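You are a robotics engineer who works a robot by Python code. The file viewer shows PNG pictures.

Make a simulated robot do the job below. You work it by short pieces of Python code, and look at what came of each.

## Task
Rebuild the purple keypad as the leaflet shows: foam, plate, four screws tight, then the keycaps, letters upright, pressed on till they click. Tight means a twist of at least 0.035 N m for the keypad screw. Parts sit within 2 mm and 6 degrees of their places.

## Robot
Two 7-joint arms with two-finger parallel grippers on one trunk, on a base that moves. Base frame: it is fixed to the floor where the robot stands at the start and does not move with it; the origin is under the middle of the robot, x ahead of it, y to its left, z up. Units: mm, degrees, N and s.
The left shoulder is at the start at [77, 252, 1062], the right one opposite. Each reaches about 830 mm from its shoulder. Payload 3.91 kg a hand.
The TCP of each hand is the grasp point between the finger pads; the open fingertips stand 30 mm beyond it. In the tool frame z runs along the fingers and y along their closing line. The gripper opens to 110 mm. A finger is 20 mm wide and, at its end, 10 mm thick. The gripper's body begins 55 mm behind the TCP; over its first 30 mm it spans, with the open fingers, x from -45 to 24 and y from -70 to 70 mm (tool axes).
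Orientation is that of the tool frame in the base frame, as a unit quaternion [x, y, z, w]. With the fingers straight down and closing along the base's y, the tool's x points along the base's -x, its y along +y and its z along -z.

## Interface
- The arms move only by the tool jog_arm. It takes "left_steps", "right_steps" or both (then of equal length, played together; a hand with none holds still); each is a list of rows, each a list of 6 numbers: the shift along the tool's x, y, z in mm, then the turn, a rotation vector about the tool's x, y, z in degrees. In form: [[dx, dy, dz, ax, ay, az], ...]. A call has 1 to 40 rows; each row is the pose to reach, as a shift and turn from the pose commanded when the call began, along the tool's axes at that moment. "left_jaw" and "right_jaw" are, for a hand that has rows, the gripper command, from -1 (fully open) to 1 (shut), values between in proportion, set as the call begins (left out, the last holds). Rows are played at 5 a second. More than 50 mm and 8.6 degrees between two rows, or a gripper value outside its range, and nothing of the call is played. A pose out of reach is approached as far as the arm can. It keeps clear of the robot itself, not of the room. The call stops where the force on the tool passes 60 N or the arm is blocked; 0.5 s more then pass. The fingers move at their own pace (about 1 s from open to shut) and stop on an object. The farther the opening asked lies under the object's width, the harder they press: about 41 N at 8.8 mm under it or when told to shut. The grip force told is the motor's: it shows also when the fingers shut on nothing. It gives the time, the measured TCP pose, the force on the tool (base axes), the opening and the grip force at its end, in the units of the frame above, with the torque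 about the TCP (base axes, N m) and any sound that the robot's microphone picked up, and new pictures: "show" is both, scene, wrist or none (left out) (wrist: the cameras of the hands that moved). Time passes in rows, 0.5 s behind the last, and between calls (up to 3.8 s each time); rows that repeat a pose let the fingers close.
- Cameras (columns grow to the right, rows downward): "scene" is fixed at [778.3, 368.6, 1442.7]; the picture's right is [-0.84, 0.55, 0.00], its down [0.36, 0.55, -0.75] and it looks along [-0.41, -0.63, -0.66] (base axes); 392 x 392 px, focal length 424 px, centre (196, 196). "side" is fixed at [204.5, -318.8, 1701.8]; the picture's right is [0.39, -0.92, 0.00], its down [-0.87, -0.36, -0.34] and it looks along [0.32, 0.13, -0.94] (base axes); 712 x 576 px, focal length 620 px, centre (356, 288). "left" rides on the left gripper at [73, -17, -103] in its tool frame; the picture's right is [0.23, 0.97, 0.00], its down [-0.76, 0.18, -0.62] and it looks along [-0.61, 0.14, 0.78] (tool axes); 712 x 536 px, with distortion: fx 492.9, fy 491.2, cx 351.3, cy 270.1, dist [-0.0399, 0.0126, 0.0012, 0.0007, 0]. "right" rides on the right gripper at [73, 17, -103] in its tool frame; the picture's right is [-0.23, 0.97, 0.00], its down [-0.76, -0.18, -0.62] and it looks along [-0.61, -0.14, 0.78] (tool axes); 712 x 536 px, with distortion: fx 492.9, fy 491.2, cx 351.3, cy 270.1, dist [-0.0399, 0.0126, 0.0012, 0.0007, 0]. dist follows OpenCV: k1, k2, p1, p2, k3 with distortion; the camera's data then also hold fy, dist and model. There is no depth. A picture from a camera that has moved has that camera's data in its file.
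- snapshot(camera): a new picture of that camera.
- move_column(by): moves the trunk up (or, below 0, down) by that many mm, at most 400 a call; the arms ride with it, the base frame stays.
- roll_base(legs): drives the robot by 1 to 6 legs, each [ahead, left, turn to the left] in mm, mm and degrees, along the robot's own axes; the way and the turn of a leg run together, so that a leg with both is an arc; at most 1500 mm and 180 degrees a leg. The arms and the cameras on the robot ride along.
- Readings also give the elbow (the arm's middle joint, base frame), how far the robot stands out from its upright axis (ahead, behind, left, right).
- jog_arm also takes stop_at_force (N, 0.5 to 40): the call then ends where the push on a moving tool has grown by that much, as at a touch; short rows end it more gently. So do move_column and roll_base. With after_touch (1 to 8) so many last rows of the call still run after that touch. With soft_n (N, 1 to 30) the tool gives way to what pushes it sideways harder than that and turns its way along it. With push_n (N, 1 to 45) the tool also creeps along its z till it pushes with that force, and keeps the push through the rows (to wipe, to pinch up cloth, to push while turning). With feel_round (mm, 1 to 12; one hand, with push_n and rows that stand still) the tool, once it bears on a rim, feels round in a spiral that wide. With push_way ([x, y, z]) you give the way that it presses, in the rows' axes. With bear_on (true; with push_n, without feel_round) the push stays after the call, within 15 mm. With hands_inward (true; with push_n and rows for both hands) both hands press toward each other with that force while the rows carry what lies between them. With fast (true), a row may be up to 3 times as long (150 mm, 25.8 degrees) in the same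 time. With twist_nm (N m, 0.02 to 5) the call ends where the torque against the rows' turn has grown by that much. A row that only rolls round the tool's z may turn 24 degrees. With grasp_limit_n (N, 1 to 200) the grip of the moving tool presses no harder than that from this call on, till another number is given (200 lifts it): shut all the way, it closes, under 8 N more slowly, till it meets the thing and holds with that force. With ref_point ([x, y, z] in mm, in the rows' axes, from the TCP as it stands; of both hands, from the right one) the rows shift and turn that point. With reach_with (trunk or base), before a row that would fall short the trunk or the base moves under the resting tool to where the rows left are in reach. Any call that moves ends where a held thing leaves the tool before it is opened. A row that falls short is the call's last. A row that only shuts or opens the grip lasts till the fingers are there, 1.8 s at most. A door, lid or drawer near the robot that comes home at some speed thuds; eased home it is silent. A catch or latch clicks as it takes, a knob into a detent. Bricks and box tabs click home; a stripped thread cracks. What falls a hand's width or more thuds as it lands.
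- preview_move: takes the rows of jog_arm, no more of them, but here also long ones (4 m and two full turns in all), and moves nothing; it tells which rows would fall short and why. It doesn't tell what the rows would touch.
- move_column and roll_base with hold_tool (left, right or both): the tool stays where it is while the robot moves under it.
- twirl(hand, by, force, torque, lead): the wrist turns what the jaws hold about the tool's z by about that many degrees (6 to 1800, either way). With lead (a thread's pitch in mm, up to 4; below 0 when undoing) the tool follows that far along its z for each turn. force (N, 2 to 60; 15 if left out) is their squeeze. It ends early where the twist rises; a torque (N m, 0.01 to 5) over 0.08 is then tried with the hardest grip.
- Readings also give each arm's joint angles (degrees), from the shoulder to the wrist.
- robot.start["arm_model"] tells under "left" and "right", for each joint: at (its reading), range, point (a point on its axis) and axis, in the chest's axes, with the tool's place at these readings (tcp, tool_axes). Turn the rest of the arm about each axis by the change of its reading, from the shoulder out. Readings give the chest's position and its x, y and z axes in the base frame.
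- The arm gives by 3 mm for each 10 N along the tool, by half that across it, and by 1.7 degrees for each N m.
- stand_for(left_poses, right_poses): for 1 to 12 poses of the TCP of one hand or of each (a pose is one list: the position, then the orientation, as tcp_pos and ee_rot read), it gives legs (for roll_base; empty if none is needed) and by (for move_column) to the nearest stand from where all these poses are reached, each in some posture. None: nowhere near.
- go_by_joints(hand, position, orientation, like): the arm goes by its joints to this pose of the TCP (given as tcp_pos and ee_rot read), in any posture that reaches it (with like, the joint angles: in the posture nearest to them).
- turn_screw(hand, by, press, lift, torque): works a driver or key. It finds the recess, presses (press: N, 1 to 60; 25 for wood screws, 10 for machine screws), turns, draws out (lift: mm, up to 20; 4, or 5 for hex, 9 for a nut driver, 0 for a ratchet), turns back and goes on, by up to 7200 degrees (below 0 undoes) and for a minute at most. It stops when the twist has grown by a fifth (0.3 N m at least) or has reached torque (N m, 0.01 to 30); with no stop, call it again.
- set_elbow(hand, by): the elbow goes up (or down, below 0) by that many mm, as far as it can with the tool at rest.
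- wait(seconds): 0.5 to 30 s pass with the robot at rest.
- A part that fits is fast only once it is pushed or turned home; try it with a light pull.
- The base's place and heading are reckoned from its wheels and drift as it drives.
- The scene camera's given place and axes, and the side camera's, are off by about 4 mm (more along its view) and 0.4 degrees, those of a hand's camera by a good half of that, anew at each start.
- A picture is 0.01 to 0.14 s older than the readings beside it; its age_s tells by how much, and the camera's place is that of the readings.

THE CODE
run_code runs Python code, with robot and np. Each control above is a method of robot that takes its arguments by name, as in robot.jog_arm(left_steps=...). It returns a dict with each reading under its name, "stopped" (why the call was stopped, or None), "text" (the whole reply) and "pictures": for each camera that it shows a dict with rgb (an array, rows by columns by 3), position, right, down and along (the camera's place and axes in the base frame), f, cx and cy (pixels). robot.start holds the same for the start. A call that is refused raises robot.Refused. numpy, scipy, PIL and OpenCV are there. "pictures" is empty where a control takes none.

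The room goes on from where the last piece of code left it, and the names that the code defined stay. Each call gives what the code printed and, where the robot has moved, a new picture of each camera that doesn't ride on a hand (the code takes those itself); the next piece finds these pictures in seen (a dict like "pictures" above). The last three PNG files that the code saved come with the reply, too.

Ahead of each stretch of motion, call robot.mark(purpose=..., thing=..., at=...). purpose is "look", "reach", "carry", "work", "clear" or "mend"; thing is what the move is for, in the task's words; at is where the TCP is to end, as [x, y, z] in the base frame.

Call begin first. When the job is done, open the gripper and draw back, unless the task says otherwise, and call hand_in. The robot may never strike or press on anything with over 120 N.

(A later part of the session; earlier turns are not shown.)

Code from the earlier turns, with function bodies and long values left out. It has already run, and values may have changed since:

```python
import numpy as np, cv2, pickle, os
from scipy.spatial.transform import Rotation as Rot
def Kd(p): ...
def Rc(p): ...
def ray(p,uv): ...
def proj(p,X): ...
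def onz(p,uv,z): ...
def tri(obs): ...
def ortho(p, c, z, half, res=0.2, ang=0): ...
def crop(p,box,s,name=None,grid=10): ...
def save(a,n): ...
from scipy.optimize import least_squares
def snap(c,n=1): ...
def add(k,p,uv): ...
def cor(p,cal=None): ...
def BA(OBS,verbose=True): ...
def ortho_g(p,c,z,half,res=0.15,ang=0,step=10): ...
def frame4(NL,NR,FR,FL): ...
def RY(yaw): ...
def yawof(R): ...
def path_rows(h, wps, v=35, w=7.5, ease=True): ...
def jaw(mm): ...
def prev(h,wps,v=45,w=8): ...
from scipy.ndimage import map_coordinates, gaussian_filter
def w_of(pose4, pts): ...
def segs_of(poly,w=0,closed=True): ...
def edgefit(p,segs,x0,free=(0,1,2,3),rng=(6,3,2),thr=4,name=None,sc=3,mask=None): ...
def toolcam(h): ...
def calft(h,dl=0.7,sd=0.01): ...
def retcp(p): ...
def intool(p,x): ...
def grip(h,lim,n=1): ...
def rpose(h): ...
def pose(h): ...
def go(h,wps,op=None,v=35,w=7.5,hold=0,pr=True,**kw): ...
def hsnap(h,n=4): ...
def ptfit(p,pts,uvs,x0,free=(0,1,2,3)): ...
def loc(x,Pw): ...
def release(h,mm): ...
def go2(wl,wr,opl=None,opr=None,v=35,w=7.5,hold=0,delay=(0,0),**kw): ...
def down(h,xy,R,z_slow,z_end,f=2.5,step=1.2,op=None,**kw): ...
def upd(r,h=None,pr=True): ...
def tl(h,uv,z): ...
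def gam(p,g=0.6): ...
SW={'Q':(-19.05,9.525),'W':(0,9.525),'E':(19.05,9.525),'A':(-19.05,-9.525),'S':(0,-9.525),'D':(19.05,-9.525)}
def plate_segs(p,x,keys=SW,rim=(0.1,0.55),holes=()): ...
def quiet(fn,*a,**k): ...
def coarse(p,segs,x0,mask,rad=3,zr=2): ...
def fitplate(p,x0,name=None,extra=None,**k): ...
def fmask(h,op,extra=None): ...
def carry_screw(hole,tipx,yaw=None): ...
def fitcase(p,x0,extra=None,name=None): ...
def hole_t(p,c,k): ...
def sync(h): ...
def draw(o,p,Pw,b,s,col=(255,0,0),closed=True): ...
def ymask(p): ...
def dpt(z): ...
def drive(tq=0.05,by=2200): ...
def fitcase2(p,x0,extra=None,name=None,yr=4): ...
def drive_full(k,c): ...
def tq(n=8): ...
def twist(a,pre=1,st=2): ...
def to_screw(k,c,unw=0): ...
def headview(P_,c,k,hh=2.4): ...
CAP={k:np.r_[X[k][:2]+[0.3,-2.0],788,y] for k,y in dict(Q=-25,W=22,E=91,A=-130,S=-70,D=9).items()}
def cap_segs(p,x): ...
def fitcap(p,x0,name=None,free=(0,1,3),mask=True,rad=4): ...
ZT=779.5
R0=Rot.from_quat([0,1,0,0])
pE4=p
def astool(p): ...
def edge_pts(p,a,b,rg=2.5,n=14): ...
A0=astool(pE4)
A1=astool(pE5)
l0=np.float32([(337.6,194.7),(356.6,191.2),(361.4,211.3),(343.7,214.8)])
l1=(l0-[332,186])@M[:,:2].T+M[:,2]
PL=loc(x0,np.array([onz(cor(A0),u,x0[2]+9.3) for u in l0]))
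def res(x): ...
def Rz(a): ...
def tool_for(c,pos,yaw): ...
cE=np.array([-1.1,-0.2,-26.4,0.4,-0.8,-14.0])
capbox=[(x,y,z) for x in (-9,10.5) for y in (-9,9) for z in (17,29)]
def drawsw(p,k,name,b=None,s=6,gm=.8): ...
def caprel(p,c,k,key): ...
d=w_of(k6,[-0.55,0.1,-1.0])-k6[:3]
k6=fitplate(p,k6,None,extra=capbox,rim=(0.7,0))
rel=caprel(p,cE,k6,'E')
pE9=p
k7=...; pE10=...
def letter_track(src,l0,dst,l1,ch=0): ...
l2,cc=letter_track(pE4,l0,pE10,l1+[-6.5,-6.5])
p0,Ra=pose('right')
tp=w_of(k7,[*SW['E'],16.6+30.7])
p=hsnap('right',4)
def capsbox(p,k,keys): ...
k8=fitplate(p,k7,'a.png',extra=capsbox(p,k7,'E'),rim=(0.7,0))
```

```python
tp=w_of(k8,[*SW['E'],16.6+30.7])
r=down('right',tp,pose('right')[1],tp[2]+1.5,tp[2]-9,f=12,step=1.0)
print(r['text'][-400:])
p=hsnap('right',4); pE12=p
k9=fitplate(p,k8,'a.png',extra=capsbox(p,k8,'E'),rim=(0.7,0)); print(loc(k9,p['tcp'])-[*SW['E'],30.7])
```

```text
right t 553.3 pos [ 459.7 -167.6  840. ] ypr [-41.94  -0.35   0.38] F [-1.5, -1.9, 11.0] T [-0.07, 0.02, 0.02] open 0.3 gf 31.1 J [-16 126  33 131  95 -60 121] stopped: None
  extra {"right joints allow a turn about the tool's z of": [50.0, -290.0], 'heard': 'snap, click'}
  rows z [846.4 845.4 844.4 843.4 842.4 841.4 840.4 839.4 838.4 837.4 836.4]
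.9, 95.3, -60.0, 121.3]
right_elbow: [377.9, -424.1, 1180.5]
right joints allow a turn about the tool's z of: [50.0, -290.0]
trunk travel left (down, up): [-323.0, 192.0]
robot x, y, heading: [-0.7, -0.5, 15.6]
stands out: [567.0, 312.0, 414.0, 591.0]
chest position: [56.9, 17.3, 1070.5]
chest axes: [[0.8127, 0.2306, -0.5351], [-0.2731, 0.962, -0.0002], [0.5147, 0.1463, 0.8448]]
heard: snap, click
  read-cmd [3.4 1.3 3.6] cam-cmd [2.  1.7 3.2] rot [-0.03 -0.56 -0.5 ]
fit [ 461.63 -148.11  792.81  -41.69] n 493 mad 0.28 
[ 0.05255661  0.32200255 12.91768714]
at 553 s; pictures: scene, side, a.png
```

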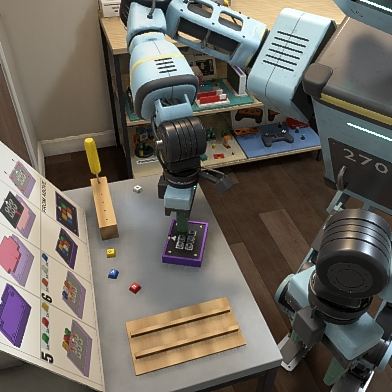

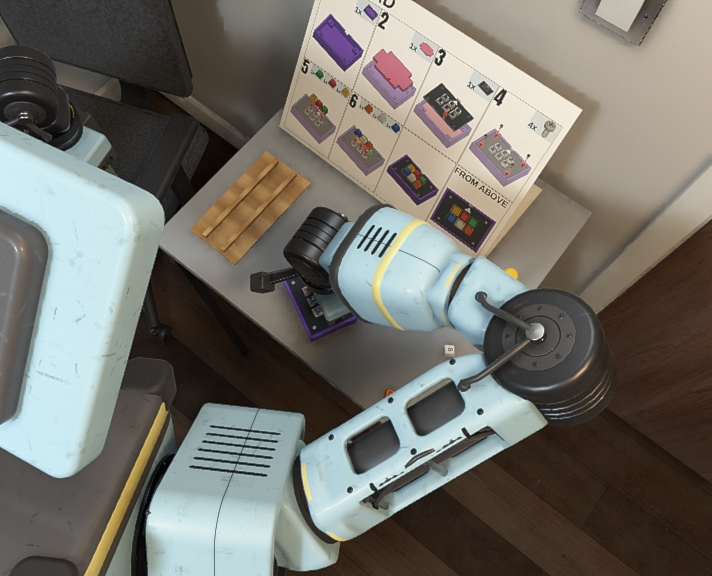

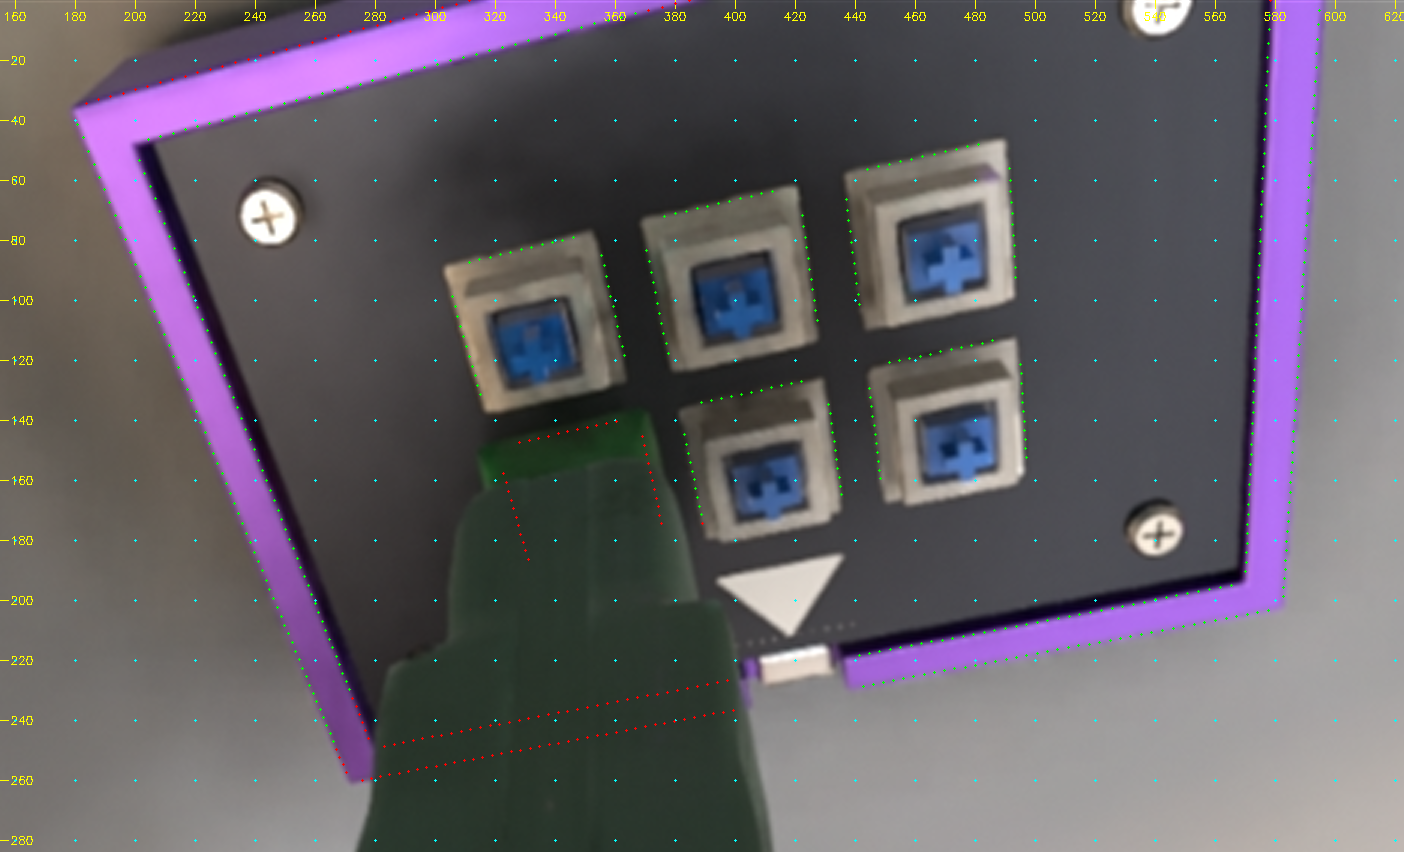

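```python
KP=np.array([462.5,-147.5,797.0,-41.65])
p0,Ra=pose('right'); W=np.array(CAP['W'],float); print(W)
wps=[(p0+[0,0,16],Ra),(np.r_[(p0[:2]+W[:2])/2,862],35),(np.r_[W[:2],828],112)]
prev('right',wps)
robot.mark(purpose='reach',thing='red keycap',at=[float(W[0]),float(W[1]),810.])
r=go('right',wps[:1],v=8)
r=go('right',wps[1:],op=27,hold=2)
p=hsnap('right',4); pW0=p; save(p['rgb'],'b.png')
xW=fitcap(p,[*W[:2],ZT,22],'a.png',rad=6); print(intool(p,xW))
```

```text
[ 604.89685564 -106.70999591  788.           22.        ]
every row is in reach
right t 554.2 pos [ 459.8 -168.9  852.3] ypr [-42.09  -0.07   0.15] F [0.0, 0.3, 0.9] T [0.01, 0.0, 0.0] open 0.3 gf 30.3 J [-13 125  34 131  97 -62 120] stopped: None
  extra {"right joints allow a turn about the tool's z of": [60.0, -290.0]}
right t 559.1 pos [ 608.7 -108.1  830.4] ypr [111.76  -0.    -0.41] F [-0.2, -0.9, 1.2] T [0.0, -0.02, -0.01] open 27.1 gf 0.0 J [-38 139  53  94 104 -66 -50] stopped: None
  extra {'left_mean force': [0.02, 0.0, 0.12], 'right_mean force': [0.14, 0.23, -0.04], "right joints allow a turn about the tool's z of": [220.0, -120.0]}
  read-cmd [ 3.8 -1.4  2.4] cam-cmd [1.4 0.7 0.9] rot [ 0.15 -0.21 -0.34]
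fit [ 601.94 -106.7   779.5    22.33] n 130 mad 0.2 seg [0.1, 0.1, 0.1, 0.1, 0.1, 0.1, 0.8, -0.4, 1.3, 1.3, 1.3, -1.2]
[ -1.12   2.74  48.5  -89.67]
at 559 s; pictures: scene, side, b.png, a.png
```

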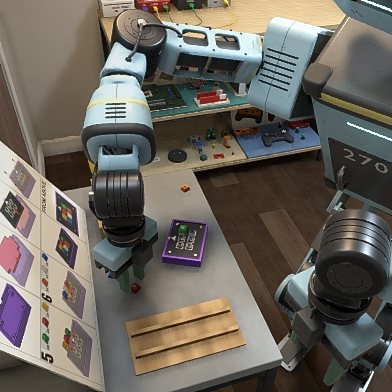

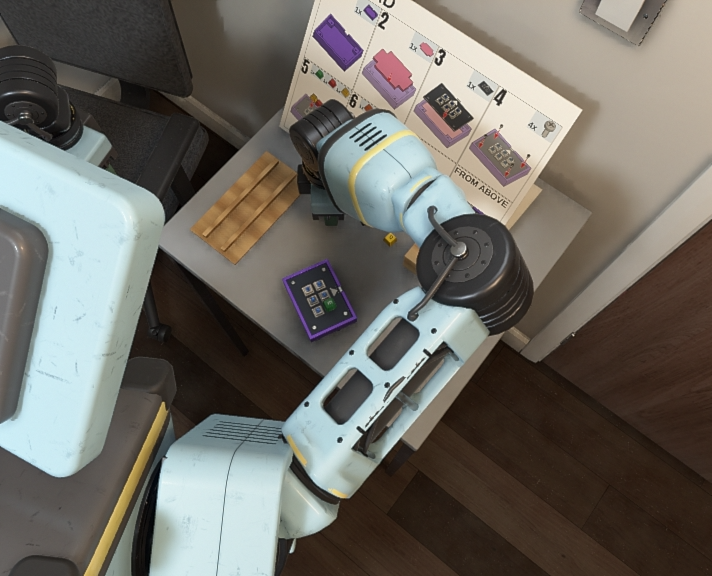

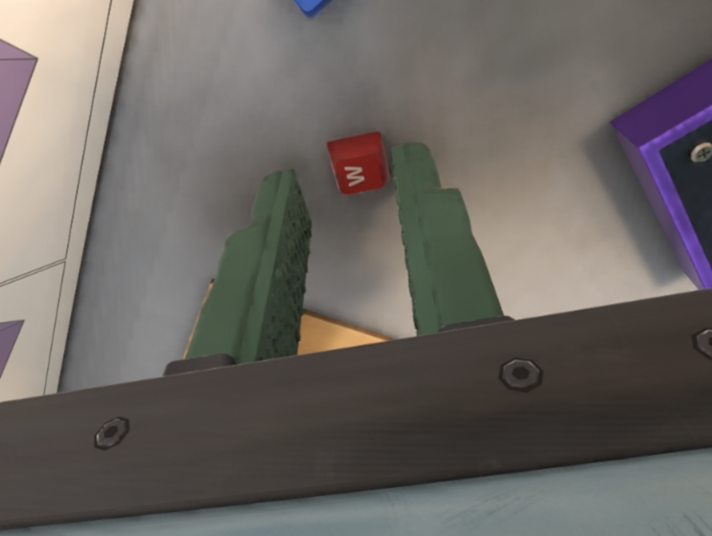

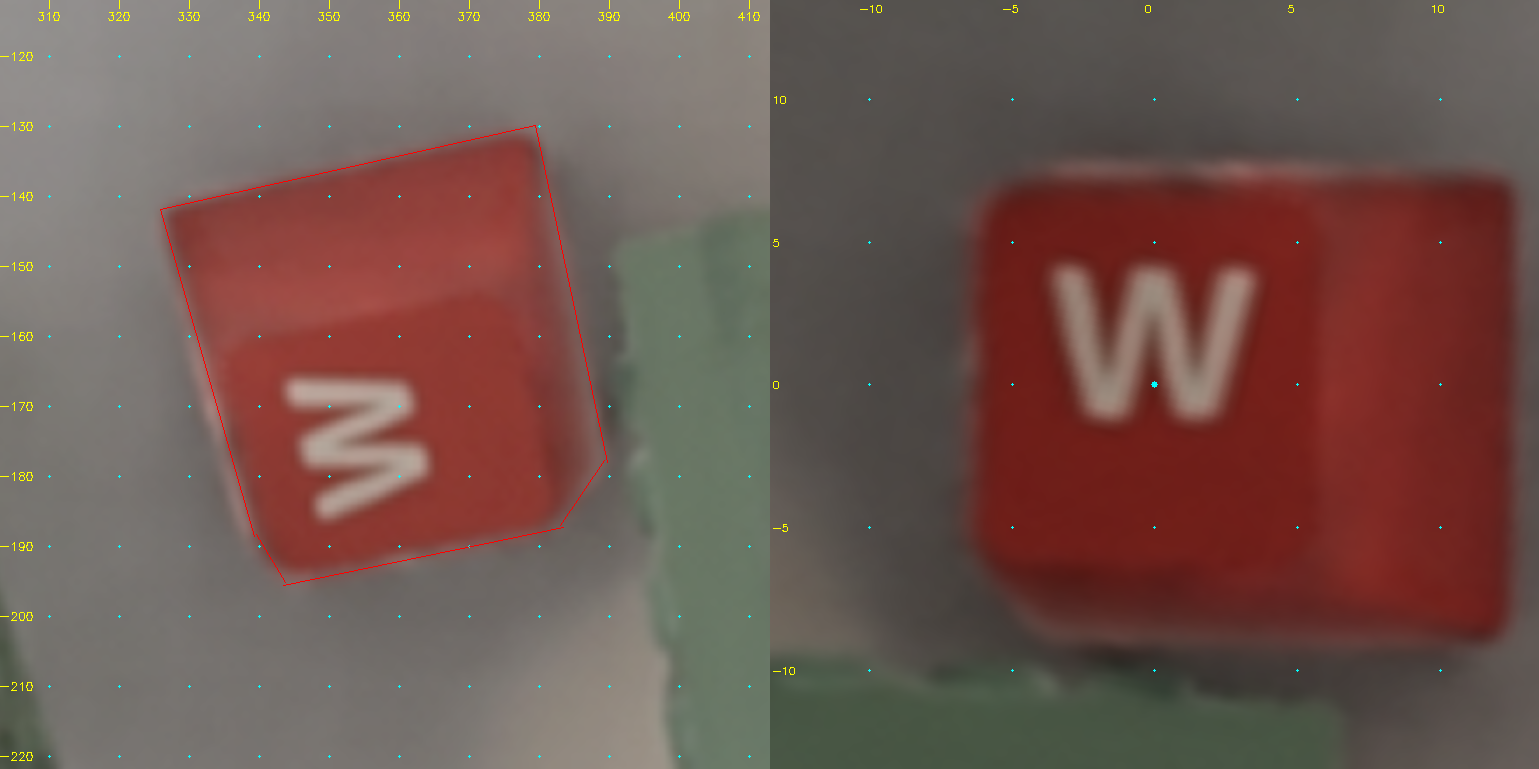

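```python
def RYr(yaw,roll): return Rot.from_euler('ZYX',[yaw,0,roll],degrees=True)*R0
Rg=RYr(xW[3]+90,0.8); t=xW[:3]-Rg.apply([1.5,-0.4,30.7])
r=down('right',t,Rg,813.0,806.5,f=1.8,step=0.7)
p=hsnap('right',6); pW1=p
xW=fitcap(p,xW,'a.png'); print(intool(p,xW))
```

```text
right t 561.8 pos [ 605.1 -105.7  810.5] ypr [111.6   -0.09   0.48] F [-0.7, -0.3, -0.7] T [0.0, 0.0, 0.02] open 27.1 gf 0.0 J [-40 140  53  94 104 -65 -50] stopped: stopped in row 11 (right hand): the force on the tool changed by as much as was asked; the commanded pose now lies on the row's line, as far along as the tool got
  extra {"right joints allow a turn about the tool's z of": [220.0, -120.0]}
  rows z [823.  818.  813.  812.3 811.6 810.9 810.2 809.5 808.8 808.1 807.4 806.7]
  read-cmd [ 3.7 -0.4  0. ] cam-cmd [ 2.7 -0.5 -0.2] rot [ 0.25 -0.23 -0.8 ]
fit [ 601.39 -106.19  779.5    21.6 ] n 151 mad 0.22 seg [0.0, 0.0, 0.0, -0.7, -0.7, -0.7, 0.9, 0.3, 0.1, 0.1, 0.1, 0.6]
[  0.82  -0.09  31.   -90.73]
at 562 s; pictures: scene, side, a.png
```

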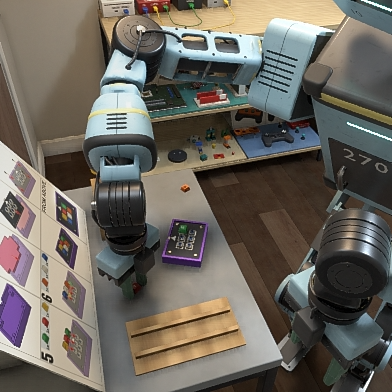

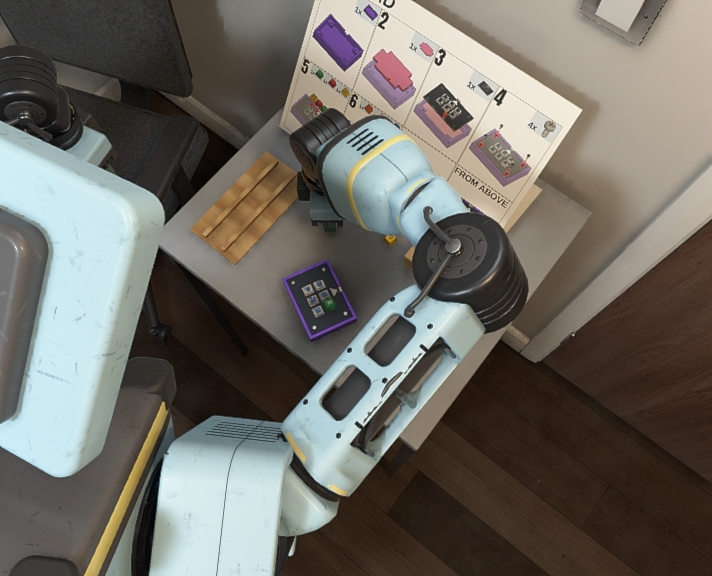

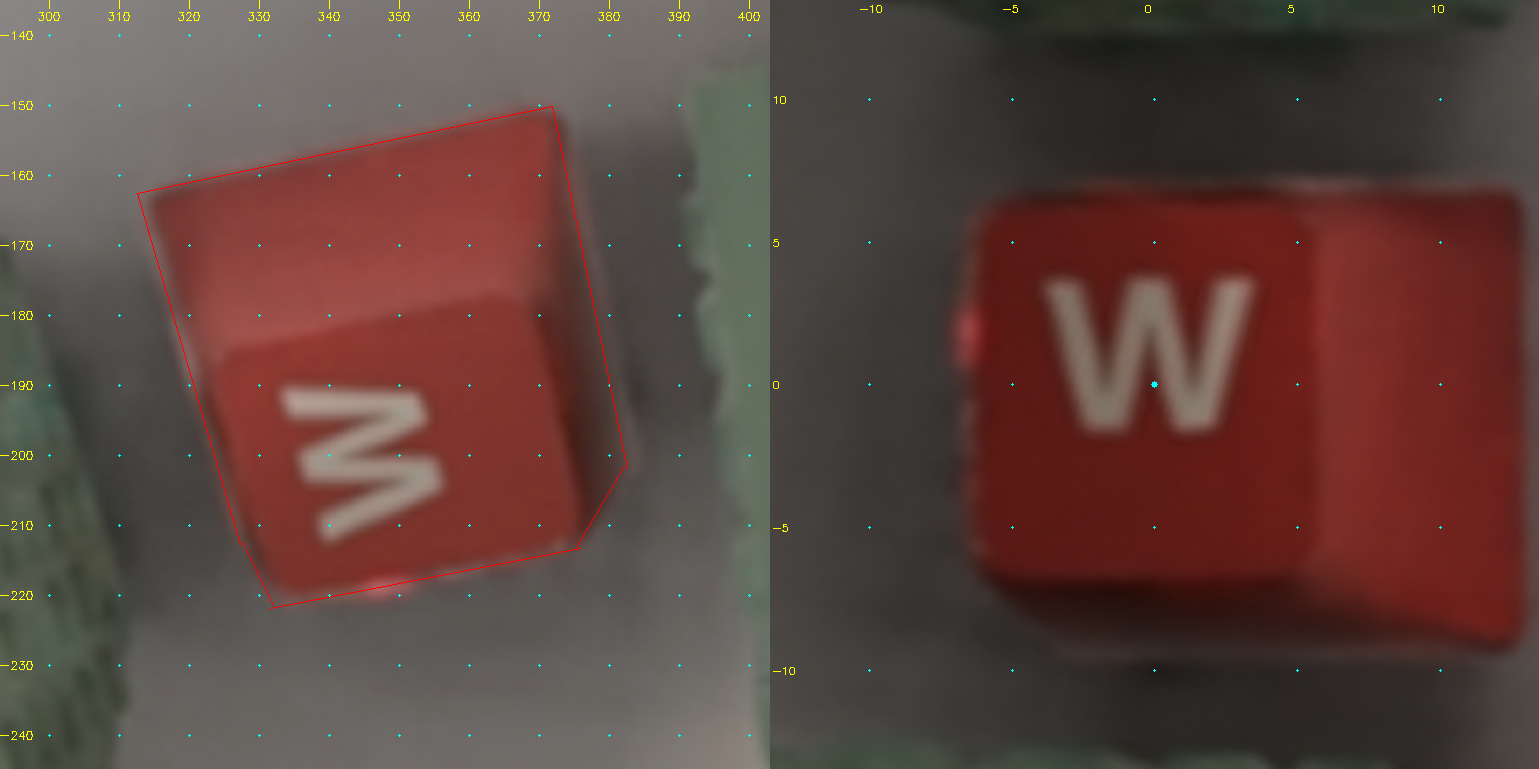

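```python
p0,Ra=pose('right')
r=go('right',[(p0-[0,0,0.7],Ra)],hold=1)
r=release('right',15.7)
p=hsnap('right',3); pW2=p
o=np.hstack([crop(gam(q,.7),(300,135,395,235),8,None,5) for q in (pW1,pW2)]); save(o,'a.png')
```

```text
right t 562.2 pos [ 605.1 -105.7  810.5] ypr [111.6   -0.09   0.48] F [0.0, -0.9, -0.3] T [-0.03, -0.05, 0.0] open 27.1 gf 0.0 J [-40 140  53  94 104 -65 -50] stopped: None
  extra {"right joints allow a turn about the tool's z of": [220.0, -120.0]}
right t 562.8 pos [ 605.2 -105.4  810.4] ypr [111.6   -0.16   0.38] F [0.5, 0.2, 2.4] T [-0.01, -0.02, -0.01] open 17.6 gf 5.8 J [-40 140  53  94 104 -65 -50] stopped: None
  extra {'left_mean force': [-0.13, -0.18, -0.1], 'right_mean force': [0.09, 0.41, 1.38], "right joints allow a turn about the tool's z of": [220.0, -120.0]}
  read-cmd [ 3.8 -0.1  0.6] cam-cmd [ 2.7 -0.3  0.4] rot [ 0.25 -0.3  -0.8 ]
at 563 s; pictures: scene, side, a.png
```

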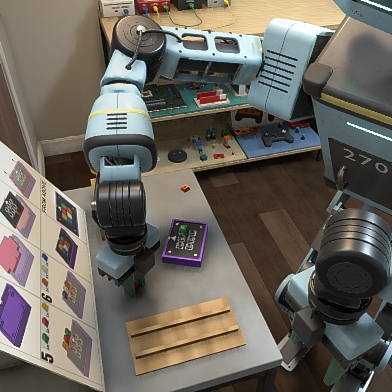

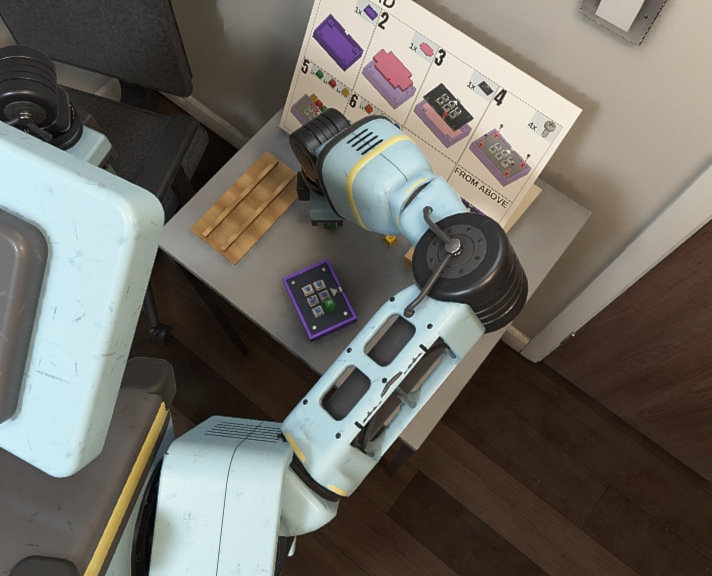

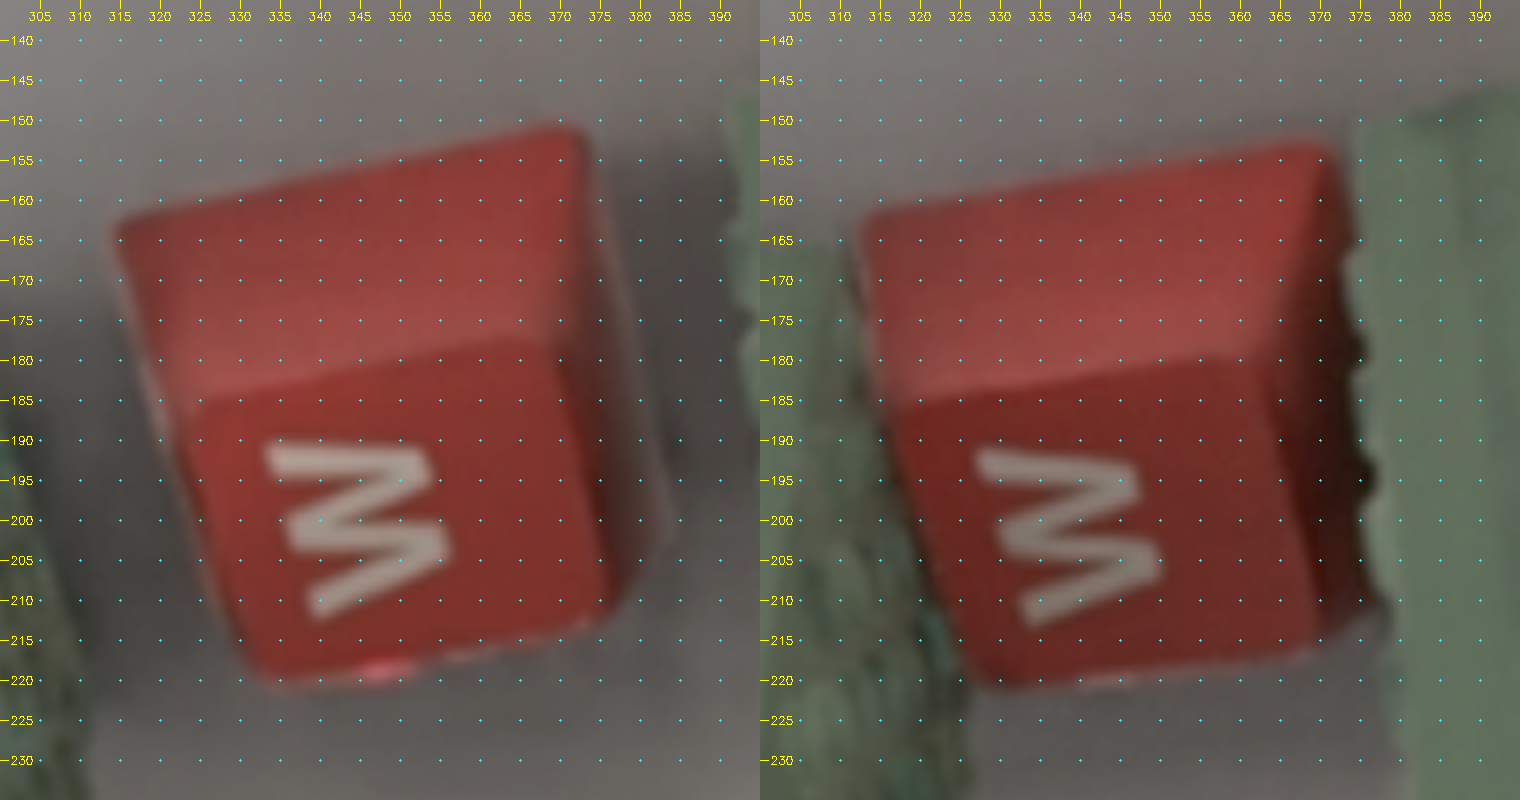

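```python
robot.mark(purpose='mend',thing='red keycap',at=[float(v) for v in pose('right')[0]])
p0,Ra=pose('right')
r=go('right',[(p0+Ra.apply([0,1.3,0]),Ra)],op=25,hold=2)
pW3=hsnap('right',3)
r=release('right',15.7)
p=hsnap('right',3); pW4=p
o=np.hstack([crop(gam(q,.7),(300,135,395,235),8,None,5) for q in (pW3,pW4)]); save(o,'a.png')
```

```text
right t 563.5 pos [ 603.9 -106.8  810.1] ypr [111.6   0.2   0.7] F [0.9, -0.5, 2.9] T [-0.01, -0.05, -0.04] open 25.8 gf 0.3 J [-40 140  53  94 104 -65 -50] stopped: None
  extra {'left_mean force': [0.24, -0.19, -0.08], 'right_mean force': [0.44, -1.31, 1.86], "right joints allow a turn about the tool's z of": [220.0, -120.0]}
  read-cmd [ 3.7 -1.   0.3] cam-cmd [ 2.8 -1.2 -0.2] rot [-0.17 -0.23 -0.83]
right t 564.1 pos [ 604.  -106.6  810. ] ypr [111.6    0.29   0.63] F [1.2, 0.0, 2.5] T [0.05, -0.04, -0.02] open 17.2 gf 7.5 J [-40 140  53  94 104 -65 -50] stopped: None
  extra {'left_mean force': [0.09, 0.17, 0.08], 'right_mean force': [0.98, -0.45, 2.65], "right joints allow a turn about the tool's z of": [220.0, -120.0]}
  read-cmd [ 3.8 -0.8  0.2] cam-cmd [ 2.9 -1.  -0.3] rot [-0.13 -0.31 -0.85]
at 564 s; pictures: scene, side, a.png
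```

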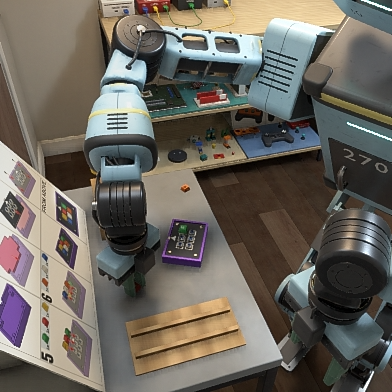

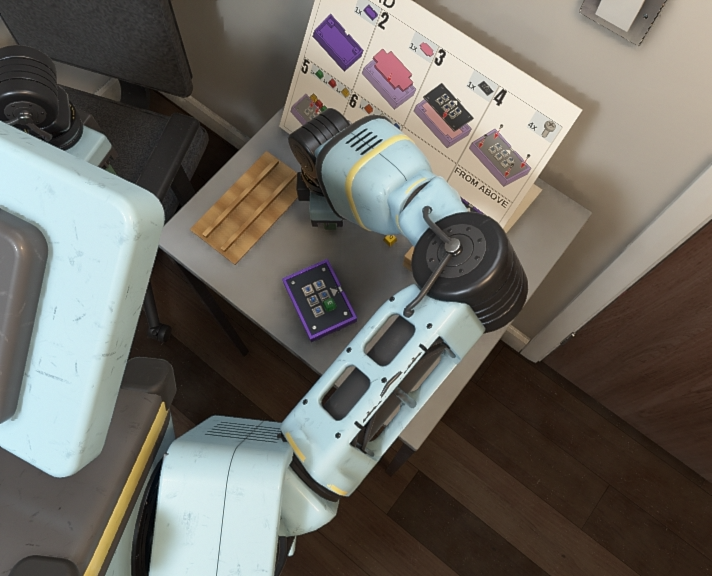

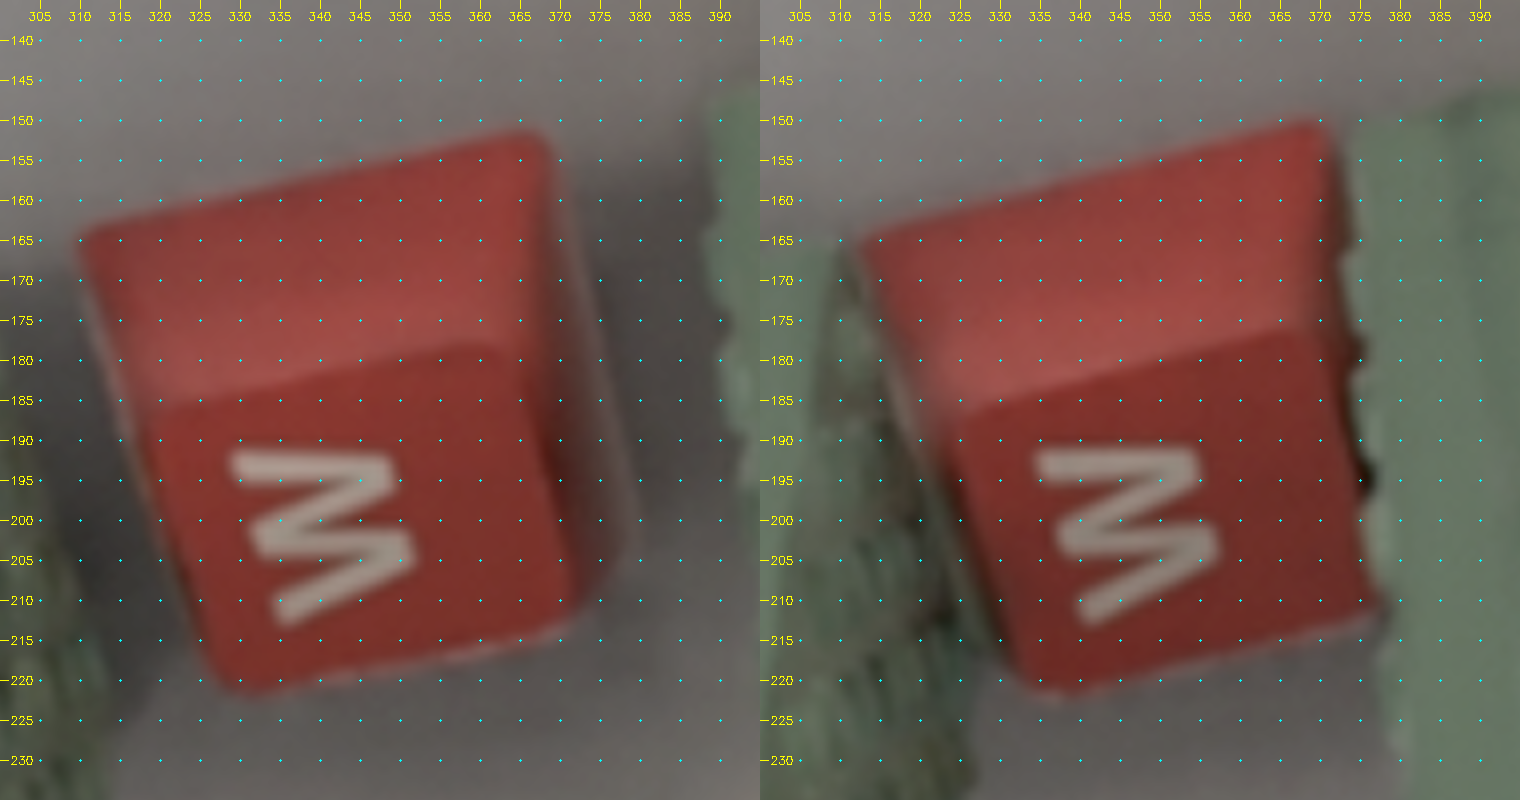

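```python
tg=w_of(KP,[*SW['W'],36]); robot.mark(purpose='carry',thing='red keycap',at=[float(v) for v in tg])
p0,Ra=pose('right')
r=go('right',[(p0+[-2,0,11],Ra)],v=6,hold=1)
pW5=hsnap('right',8)
o=np.hstack([crop(gam(q,.7),(300,135,395,235),8,None,5) for q in (pW4,pW5)]); save(o,'a.png')
```

```text
right t 565.0 pos [ 600.6 -105.8  820.4] ypr [111.6    0.29   0.63] F [-0.9, 0.5, 0.1] T [0.03, -0.01, 0.01] open 17.1 gf 7.1 J [-38 139  53  95 104 -66 -49] stopped: None
  extra {"right joints allow a turn about the tool's z of": [220.0, -120.0]}
  read-cmd [ 2.4 -0.  -0.4] cam-cmd [ 2.3 -0.5 -0.5] rot [-0.22 -0.21 -0.82]
at 565 s; pictures: scene, side, a.png
```

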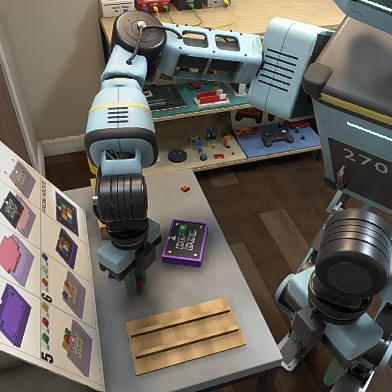

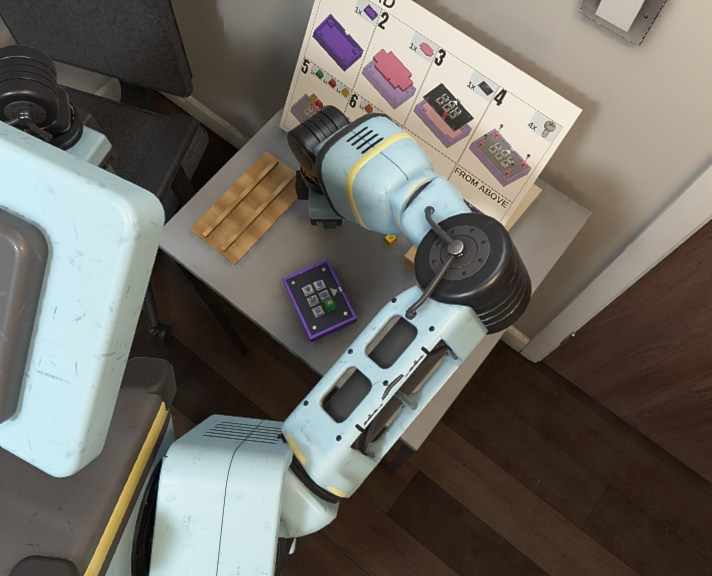

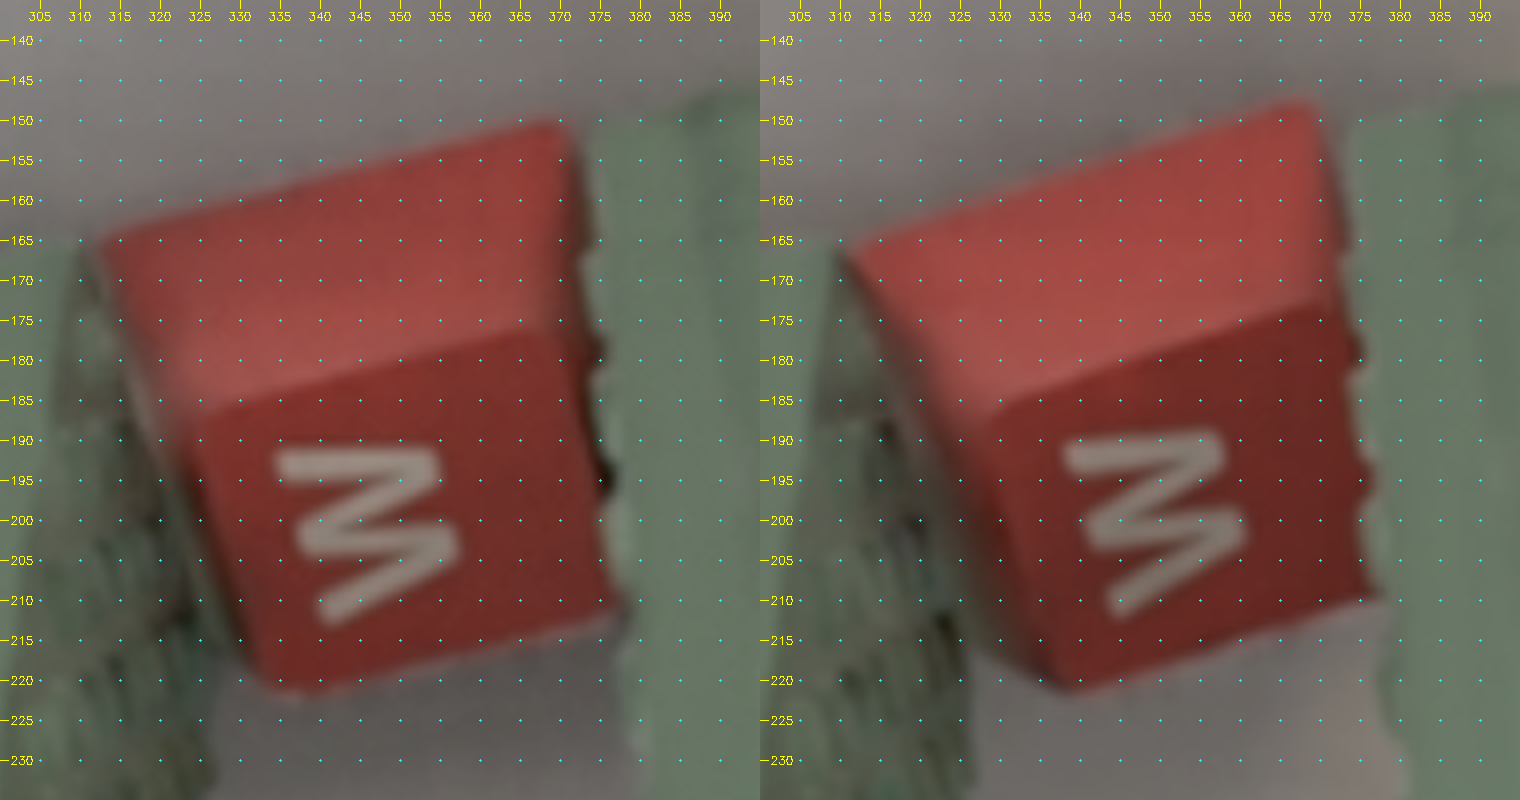

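```python
def capref(p,xw,hu,hv,ch):
    # model points from a picture of the cap lying level on the table; frame aligned with the tool
    q=cor(p); x=np.array(xw,float); H=9.7
    lines=[((-6.5,-8.7,0),(6.5,-8.7,0)),((-4,-hv,H),(4,-hv,H)),((-4,hv,H),(4,hv,H))]; K=[]
    for a,b in lines:
        u=proj(q,w_of(x,[a,b])); e=edge_pts(p,u[0],u[1],2.5); P_=loc(x,np.array([onz(q,v,x[2]+a[2]) for v in e])); k=least_squares(lambda k:np.polyval(k,P_[:,0])-P_[:,1],[0,a[1]],loss='cauchy',f_scale=.1).x
        K.append(np.array([[a[0],np.polyval(k,a[0]),a[2]],[b[0],np.polyval(k,b[0]),a[2]]])); print('  line',k.round(3))
    PL_=np.array([[-4,-4,9.4],[4,-4,9.4],[4,4,9.4],[-4,4,9.4]]); return dict(p=p,x=x,K=K,PL=PL_,ch=ch)
def top_img(p,x,ch,half=5.2,res=.15):
    g=np.arange(-half,half+1e-6,res); U,V=np.meshgrid(g,g); uv=proj(cor(p),w_of(x,np.c_[U.ravel(),V.ravel(),np.full(U.size,9.4)]))
    im=map_coordinates(p['rgb'][...,ch].astype(float),[uv[:,1],uv[:,0]],order=1).reshape(U.shape)
    im=cv2.GaussianBlur(im,(0,0),1.2)-cv2.GaussianBlur(im,(0,0),8); return im/im.std()
def capfit(p,ref,x0,free=(0,1,2,3,4,5),name=None,use=(0,1,2),pr=True):
    x=np.r_[np.array(x0,float),np.zeros(6-len(x0))]; free=list(free); T0=top_img(ref['p'],ref['x'],ref['ch']); q=cor(p)
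    best=min(((((top_img(p,np.r_[w_of(x,[a,b,0]),x[3:]],ref['ch'])-T0)**2).mean(),a,b) for a in np.arange(-2.5,2.6,.5) for b in np.arange(-2.5,2.6,.5)))
    x[:2]=w_of(x,[best[1],best[2],0])[:2]
    for it,rg in enumerate((3,2,1.5)):
        E_=[edge_pts(p,*proj(q,w_of(x,ref['K'][i])),rg) for i in use]
        def res(y):
            xx=x.copy(); xx[free]=y; r=[(top_img(p,xx,ref['ch'])-T0).ravel()*0.2]
            for i,e in zip(use,E_):
                ab=proj(q,w_of(xx,ref['K'][i])); t=ab[1]-ab[0]; t/=np.linalg.norm(t); r.append((e-ab[0])@[-t[1],t[0]])
            return np.concatenate(r)
        def jac(y):
            return np.stack([(res(y+d)-res(y-d))/.1 for d in np.eye(len(y))*.05],1)
        so=least_squares(res,x[free],jac=jac,loss='soft_l1',f_scale=.25,max_nfev=25); x[free]=so.x
    if pr: print('cap',x.round(2),'cost',round(so.cost,2),'ncc',(top_img(p,x,ref['ch'])*T0).mean().round(3))
    if name:
        u=proj(q,w_of(x,[0,0,5])).astype(int); b=(u[0]-55,u[1]-55,u[0]+55,u[1]+55); o=crop(gam(p,.7),b,7,None,10)
        for k in ref['K']: draw(o,p,w_of(x,k),b,7,(0,255,255))
        draw(o,p,w_of(x,[[a*8.9,c*8.9,0] for a,c in ((1,1),(1,-1),(-1,-1),(-1,1))]),b,7,(255,255,0)); save(o,name)
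    return x
xw=fitcap(pW3,xW,'b.png'); print(intool(pW3,xw))
refW=capref(pW3,[*xw[:3],xw[3]+90],6.7,6.15,1)
cW=capfit(astool(pW5),refW,[-1,0,-30.5,0,0,-12],name='a.png')
refE=capref(A0,[-0.87,-0.3,-30.8,-0.2],6.2,6.5,0); capfit(A1,refE,cE)
```

```text
fit [ 601.57 -106.46  779.5    22.26] n 142 mad 0.18 seg [0.0, 0.0, 0.0, -0.2, -0.2, -0.2, 1.2, 0.7, 0.0, 0.0, 0.0, 0.3]
[  1.14  -1.44  30.3  -90.07]
  line [ 0.001 -8.67 ]
  line [ 0.008 -5.992]
  line [-0.001  5.833]
cap [ -1.87  -0.64 -28.98   0.46   0.02 -12.69] cost 1.2 ncc 0.996
  line [-0.004 -8.665]
  line [-0.002 -6.434]
  line [-0.016  6.514]
cap [ -1.11  -0.42 -26.36   0.23  -0.72 -14.57] cost 1.59 ncc 0.994
at 565 s; pictures: b.png, a.png
```

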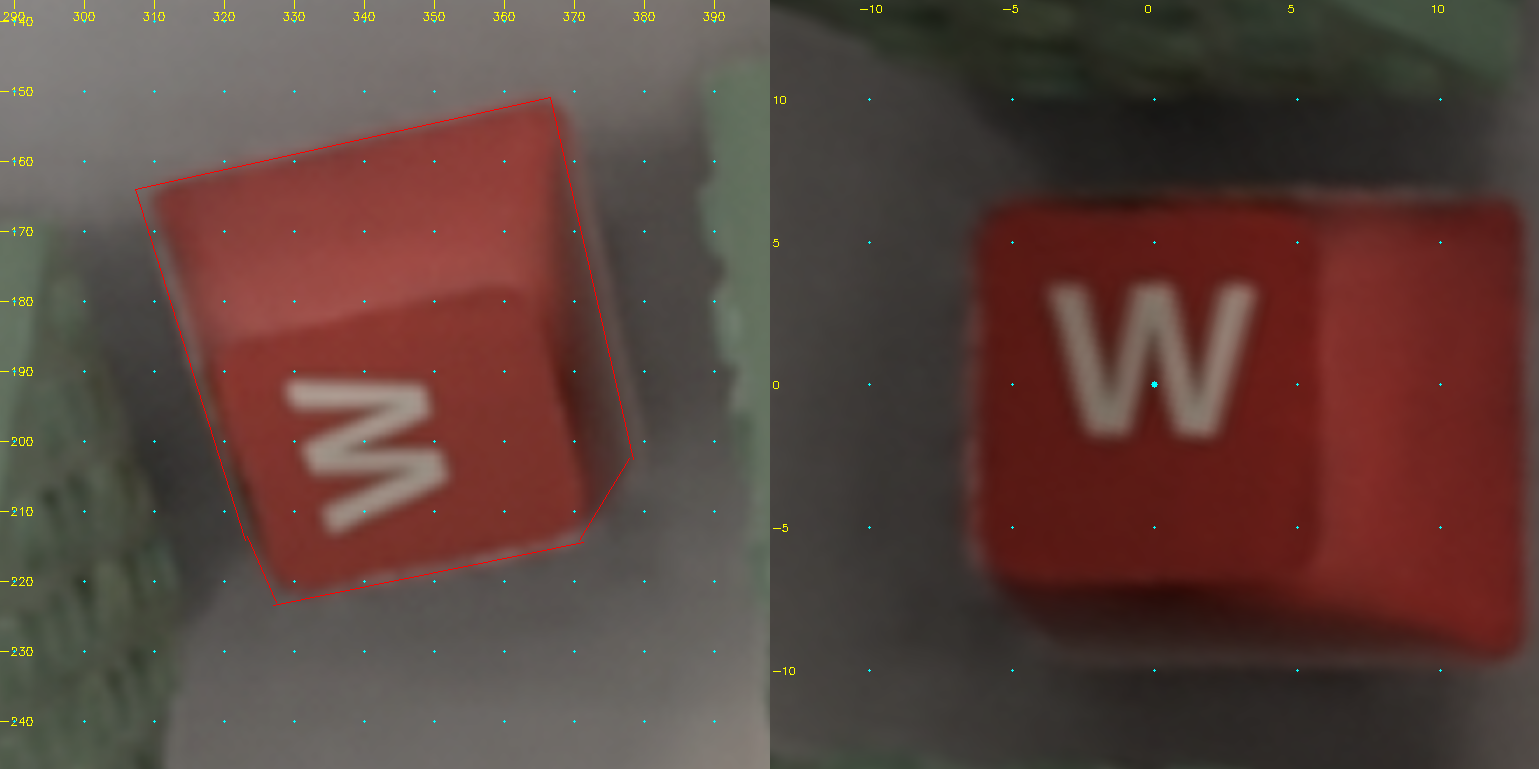

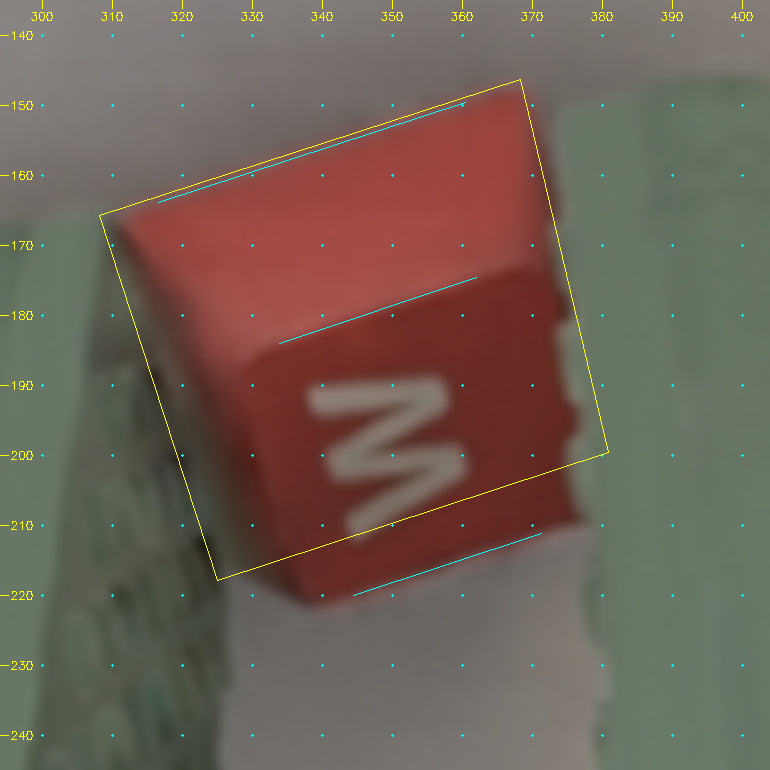

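```python
xw2=np.r_[xw[:3]+pW3['Rt'].apply([-0.15,0.36,0.3]),xw[3]+90]
refW=capref(pW3,xw2,6.7,6.0,1); cW=capfit(astool(pW5),refW,cW)
T,RT=tool_for(cW,w_of(KP,[*SW['W'],24]),KP[3]+90); print(T,yawof(RT))
p0,Ra=pose('right')
def mid(p0,Ra,T,RT,k,z): return (np.r_[p0[:2]+(T[:2]-p0[:2])*k,z],Ra*Rot.from_rotvec((Ra.inv()*RT).as_rotvec()*k))
wps=[mid(p0,Ra,T,RT,.4,850),mid(p0,Ra,T,RT,.85,855),(T,RT)]
prev('right',wps)
r=go('right',wps,hold=2)
p=hsnap('right',6); pW6=p; save(p['rgb'],'b.png')
cW=capfit(astool(p),refW,cW)
def inhand(c): return [RY(0).inv().apply(w_of(c,[a,b,z])) for z,h in ((0,9.2),(10,7)) for a in (-h,h) for b in (-h,h)]
def kfit(p,k,done,c=None,name=None):
    ms=[fmask(p['cam'],p['open'],capsbox(p,k,q)) for q in done]+([fmask(p['cam'],p['open'],inhand(c))] if c is not None else [])
    m=lambda uv: np.all([f(uv) for f in ms],0)
    sg=plate_segs(p,k,keys=[q for q in SW if q not in done],rim=RIMO); x=coarse(p,sg,k,m)
    x,txt=quiet(edgefit,p,sg,x,rng=(2.5,2,1.5),mask=m,name=name); print(txt[:txt.find('seg')]); return x
RIMO=(0.7,0)
k=kfit(p,KP,'E',cW,'a.png'); drawsw(p,k,'c.png'); print(caprel(p,cW,k,'W'))
```

```text
line [ 0.001 -8.684]
  line [ 0.009 -5.983]
  line [-0.007  5.85 ]
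cap [ -1.71  -0.55 -29.3   -0.27   0.28 -14.25] cost 1.46 ncc 0.995
[ 475.83426293 -156.87928207  849.52252128] [48.64800076  0.21189249 14.24814356]
every row is in reach
right t 567.5 pos [ 479.1 -154.6  849.6] ypr [48.46  0.26 13.98] F [-0.3, 0.1, -0.3] T [-0.01, 0.02, 0.01] open 17.1 gf 7.0 J [-25 120  45 120 111 -65  14] stopped: None
  extra {'left_mean force': [0.31, 0.09, -0.09], 'right_mean force': [0.07, -0.51, 0.02], "right joints allow a turn about the tool's z of": [180.0, -190.0]}
  read-cmd [3.3 2.3 0.1] cam-cmd [2.4 2.1 0.5] rot [-0.1  -0.21 -0.35]
cap [ -2.11  -0.53 -28.72  -0.42  -0.28 -14.74] cost 3.78 ncc 0.989
fit [ 461.87 -147.56  797.41  -41.93] n 312 mad 0.26 
[-0.12  0.57 24.15 90.2   0.59 -0.5 ]
at 568 s; pictures: scene, side, b.png, a.png, c.png
```

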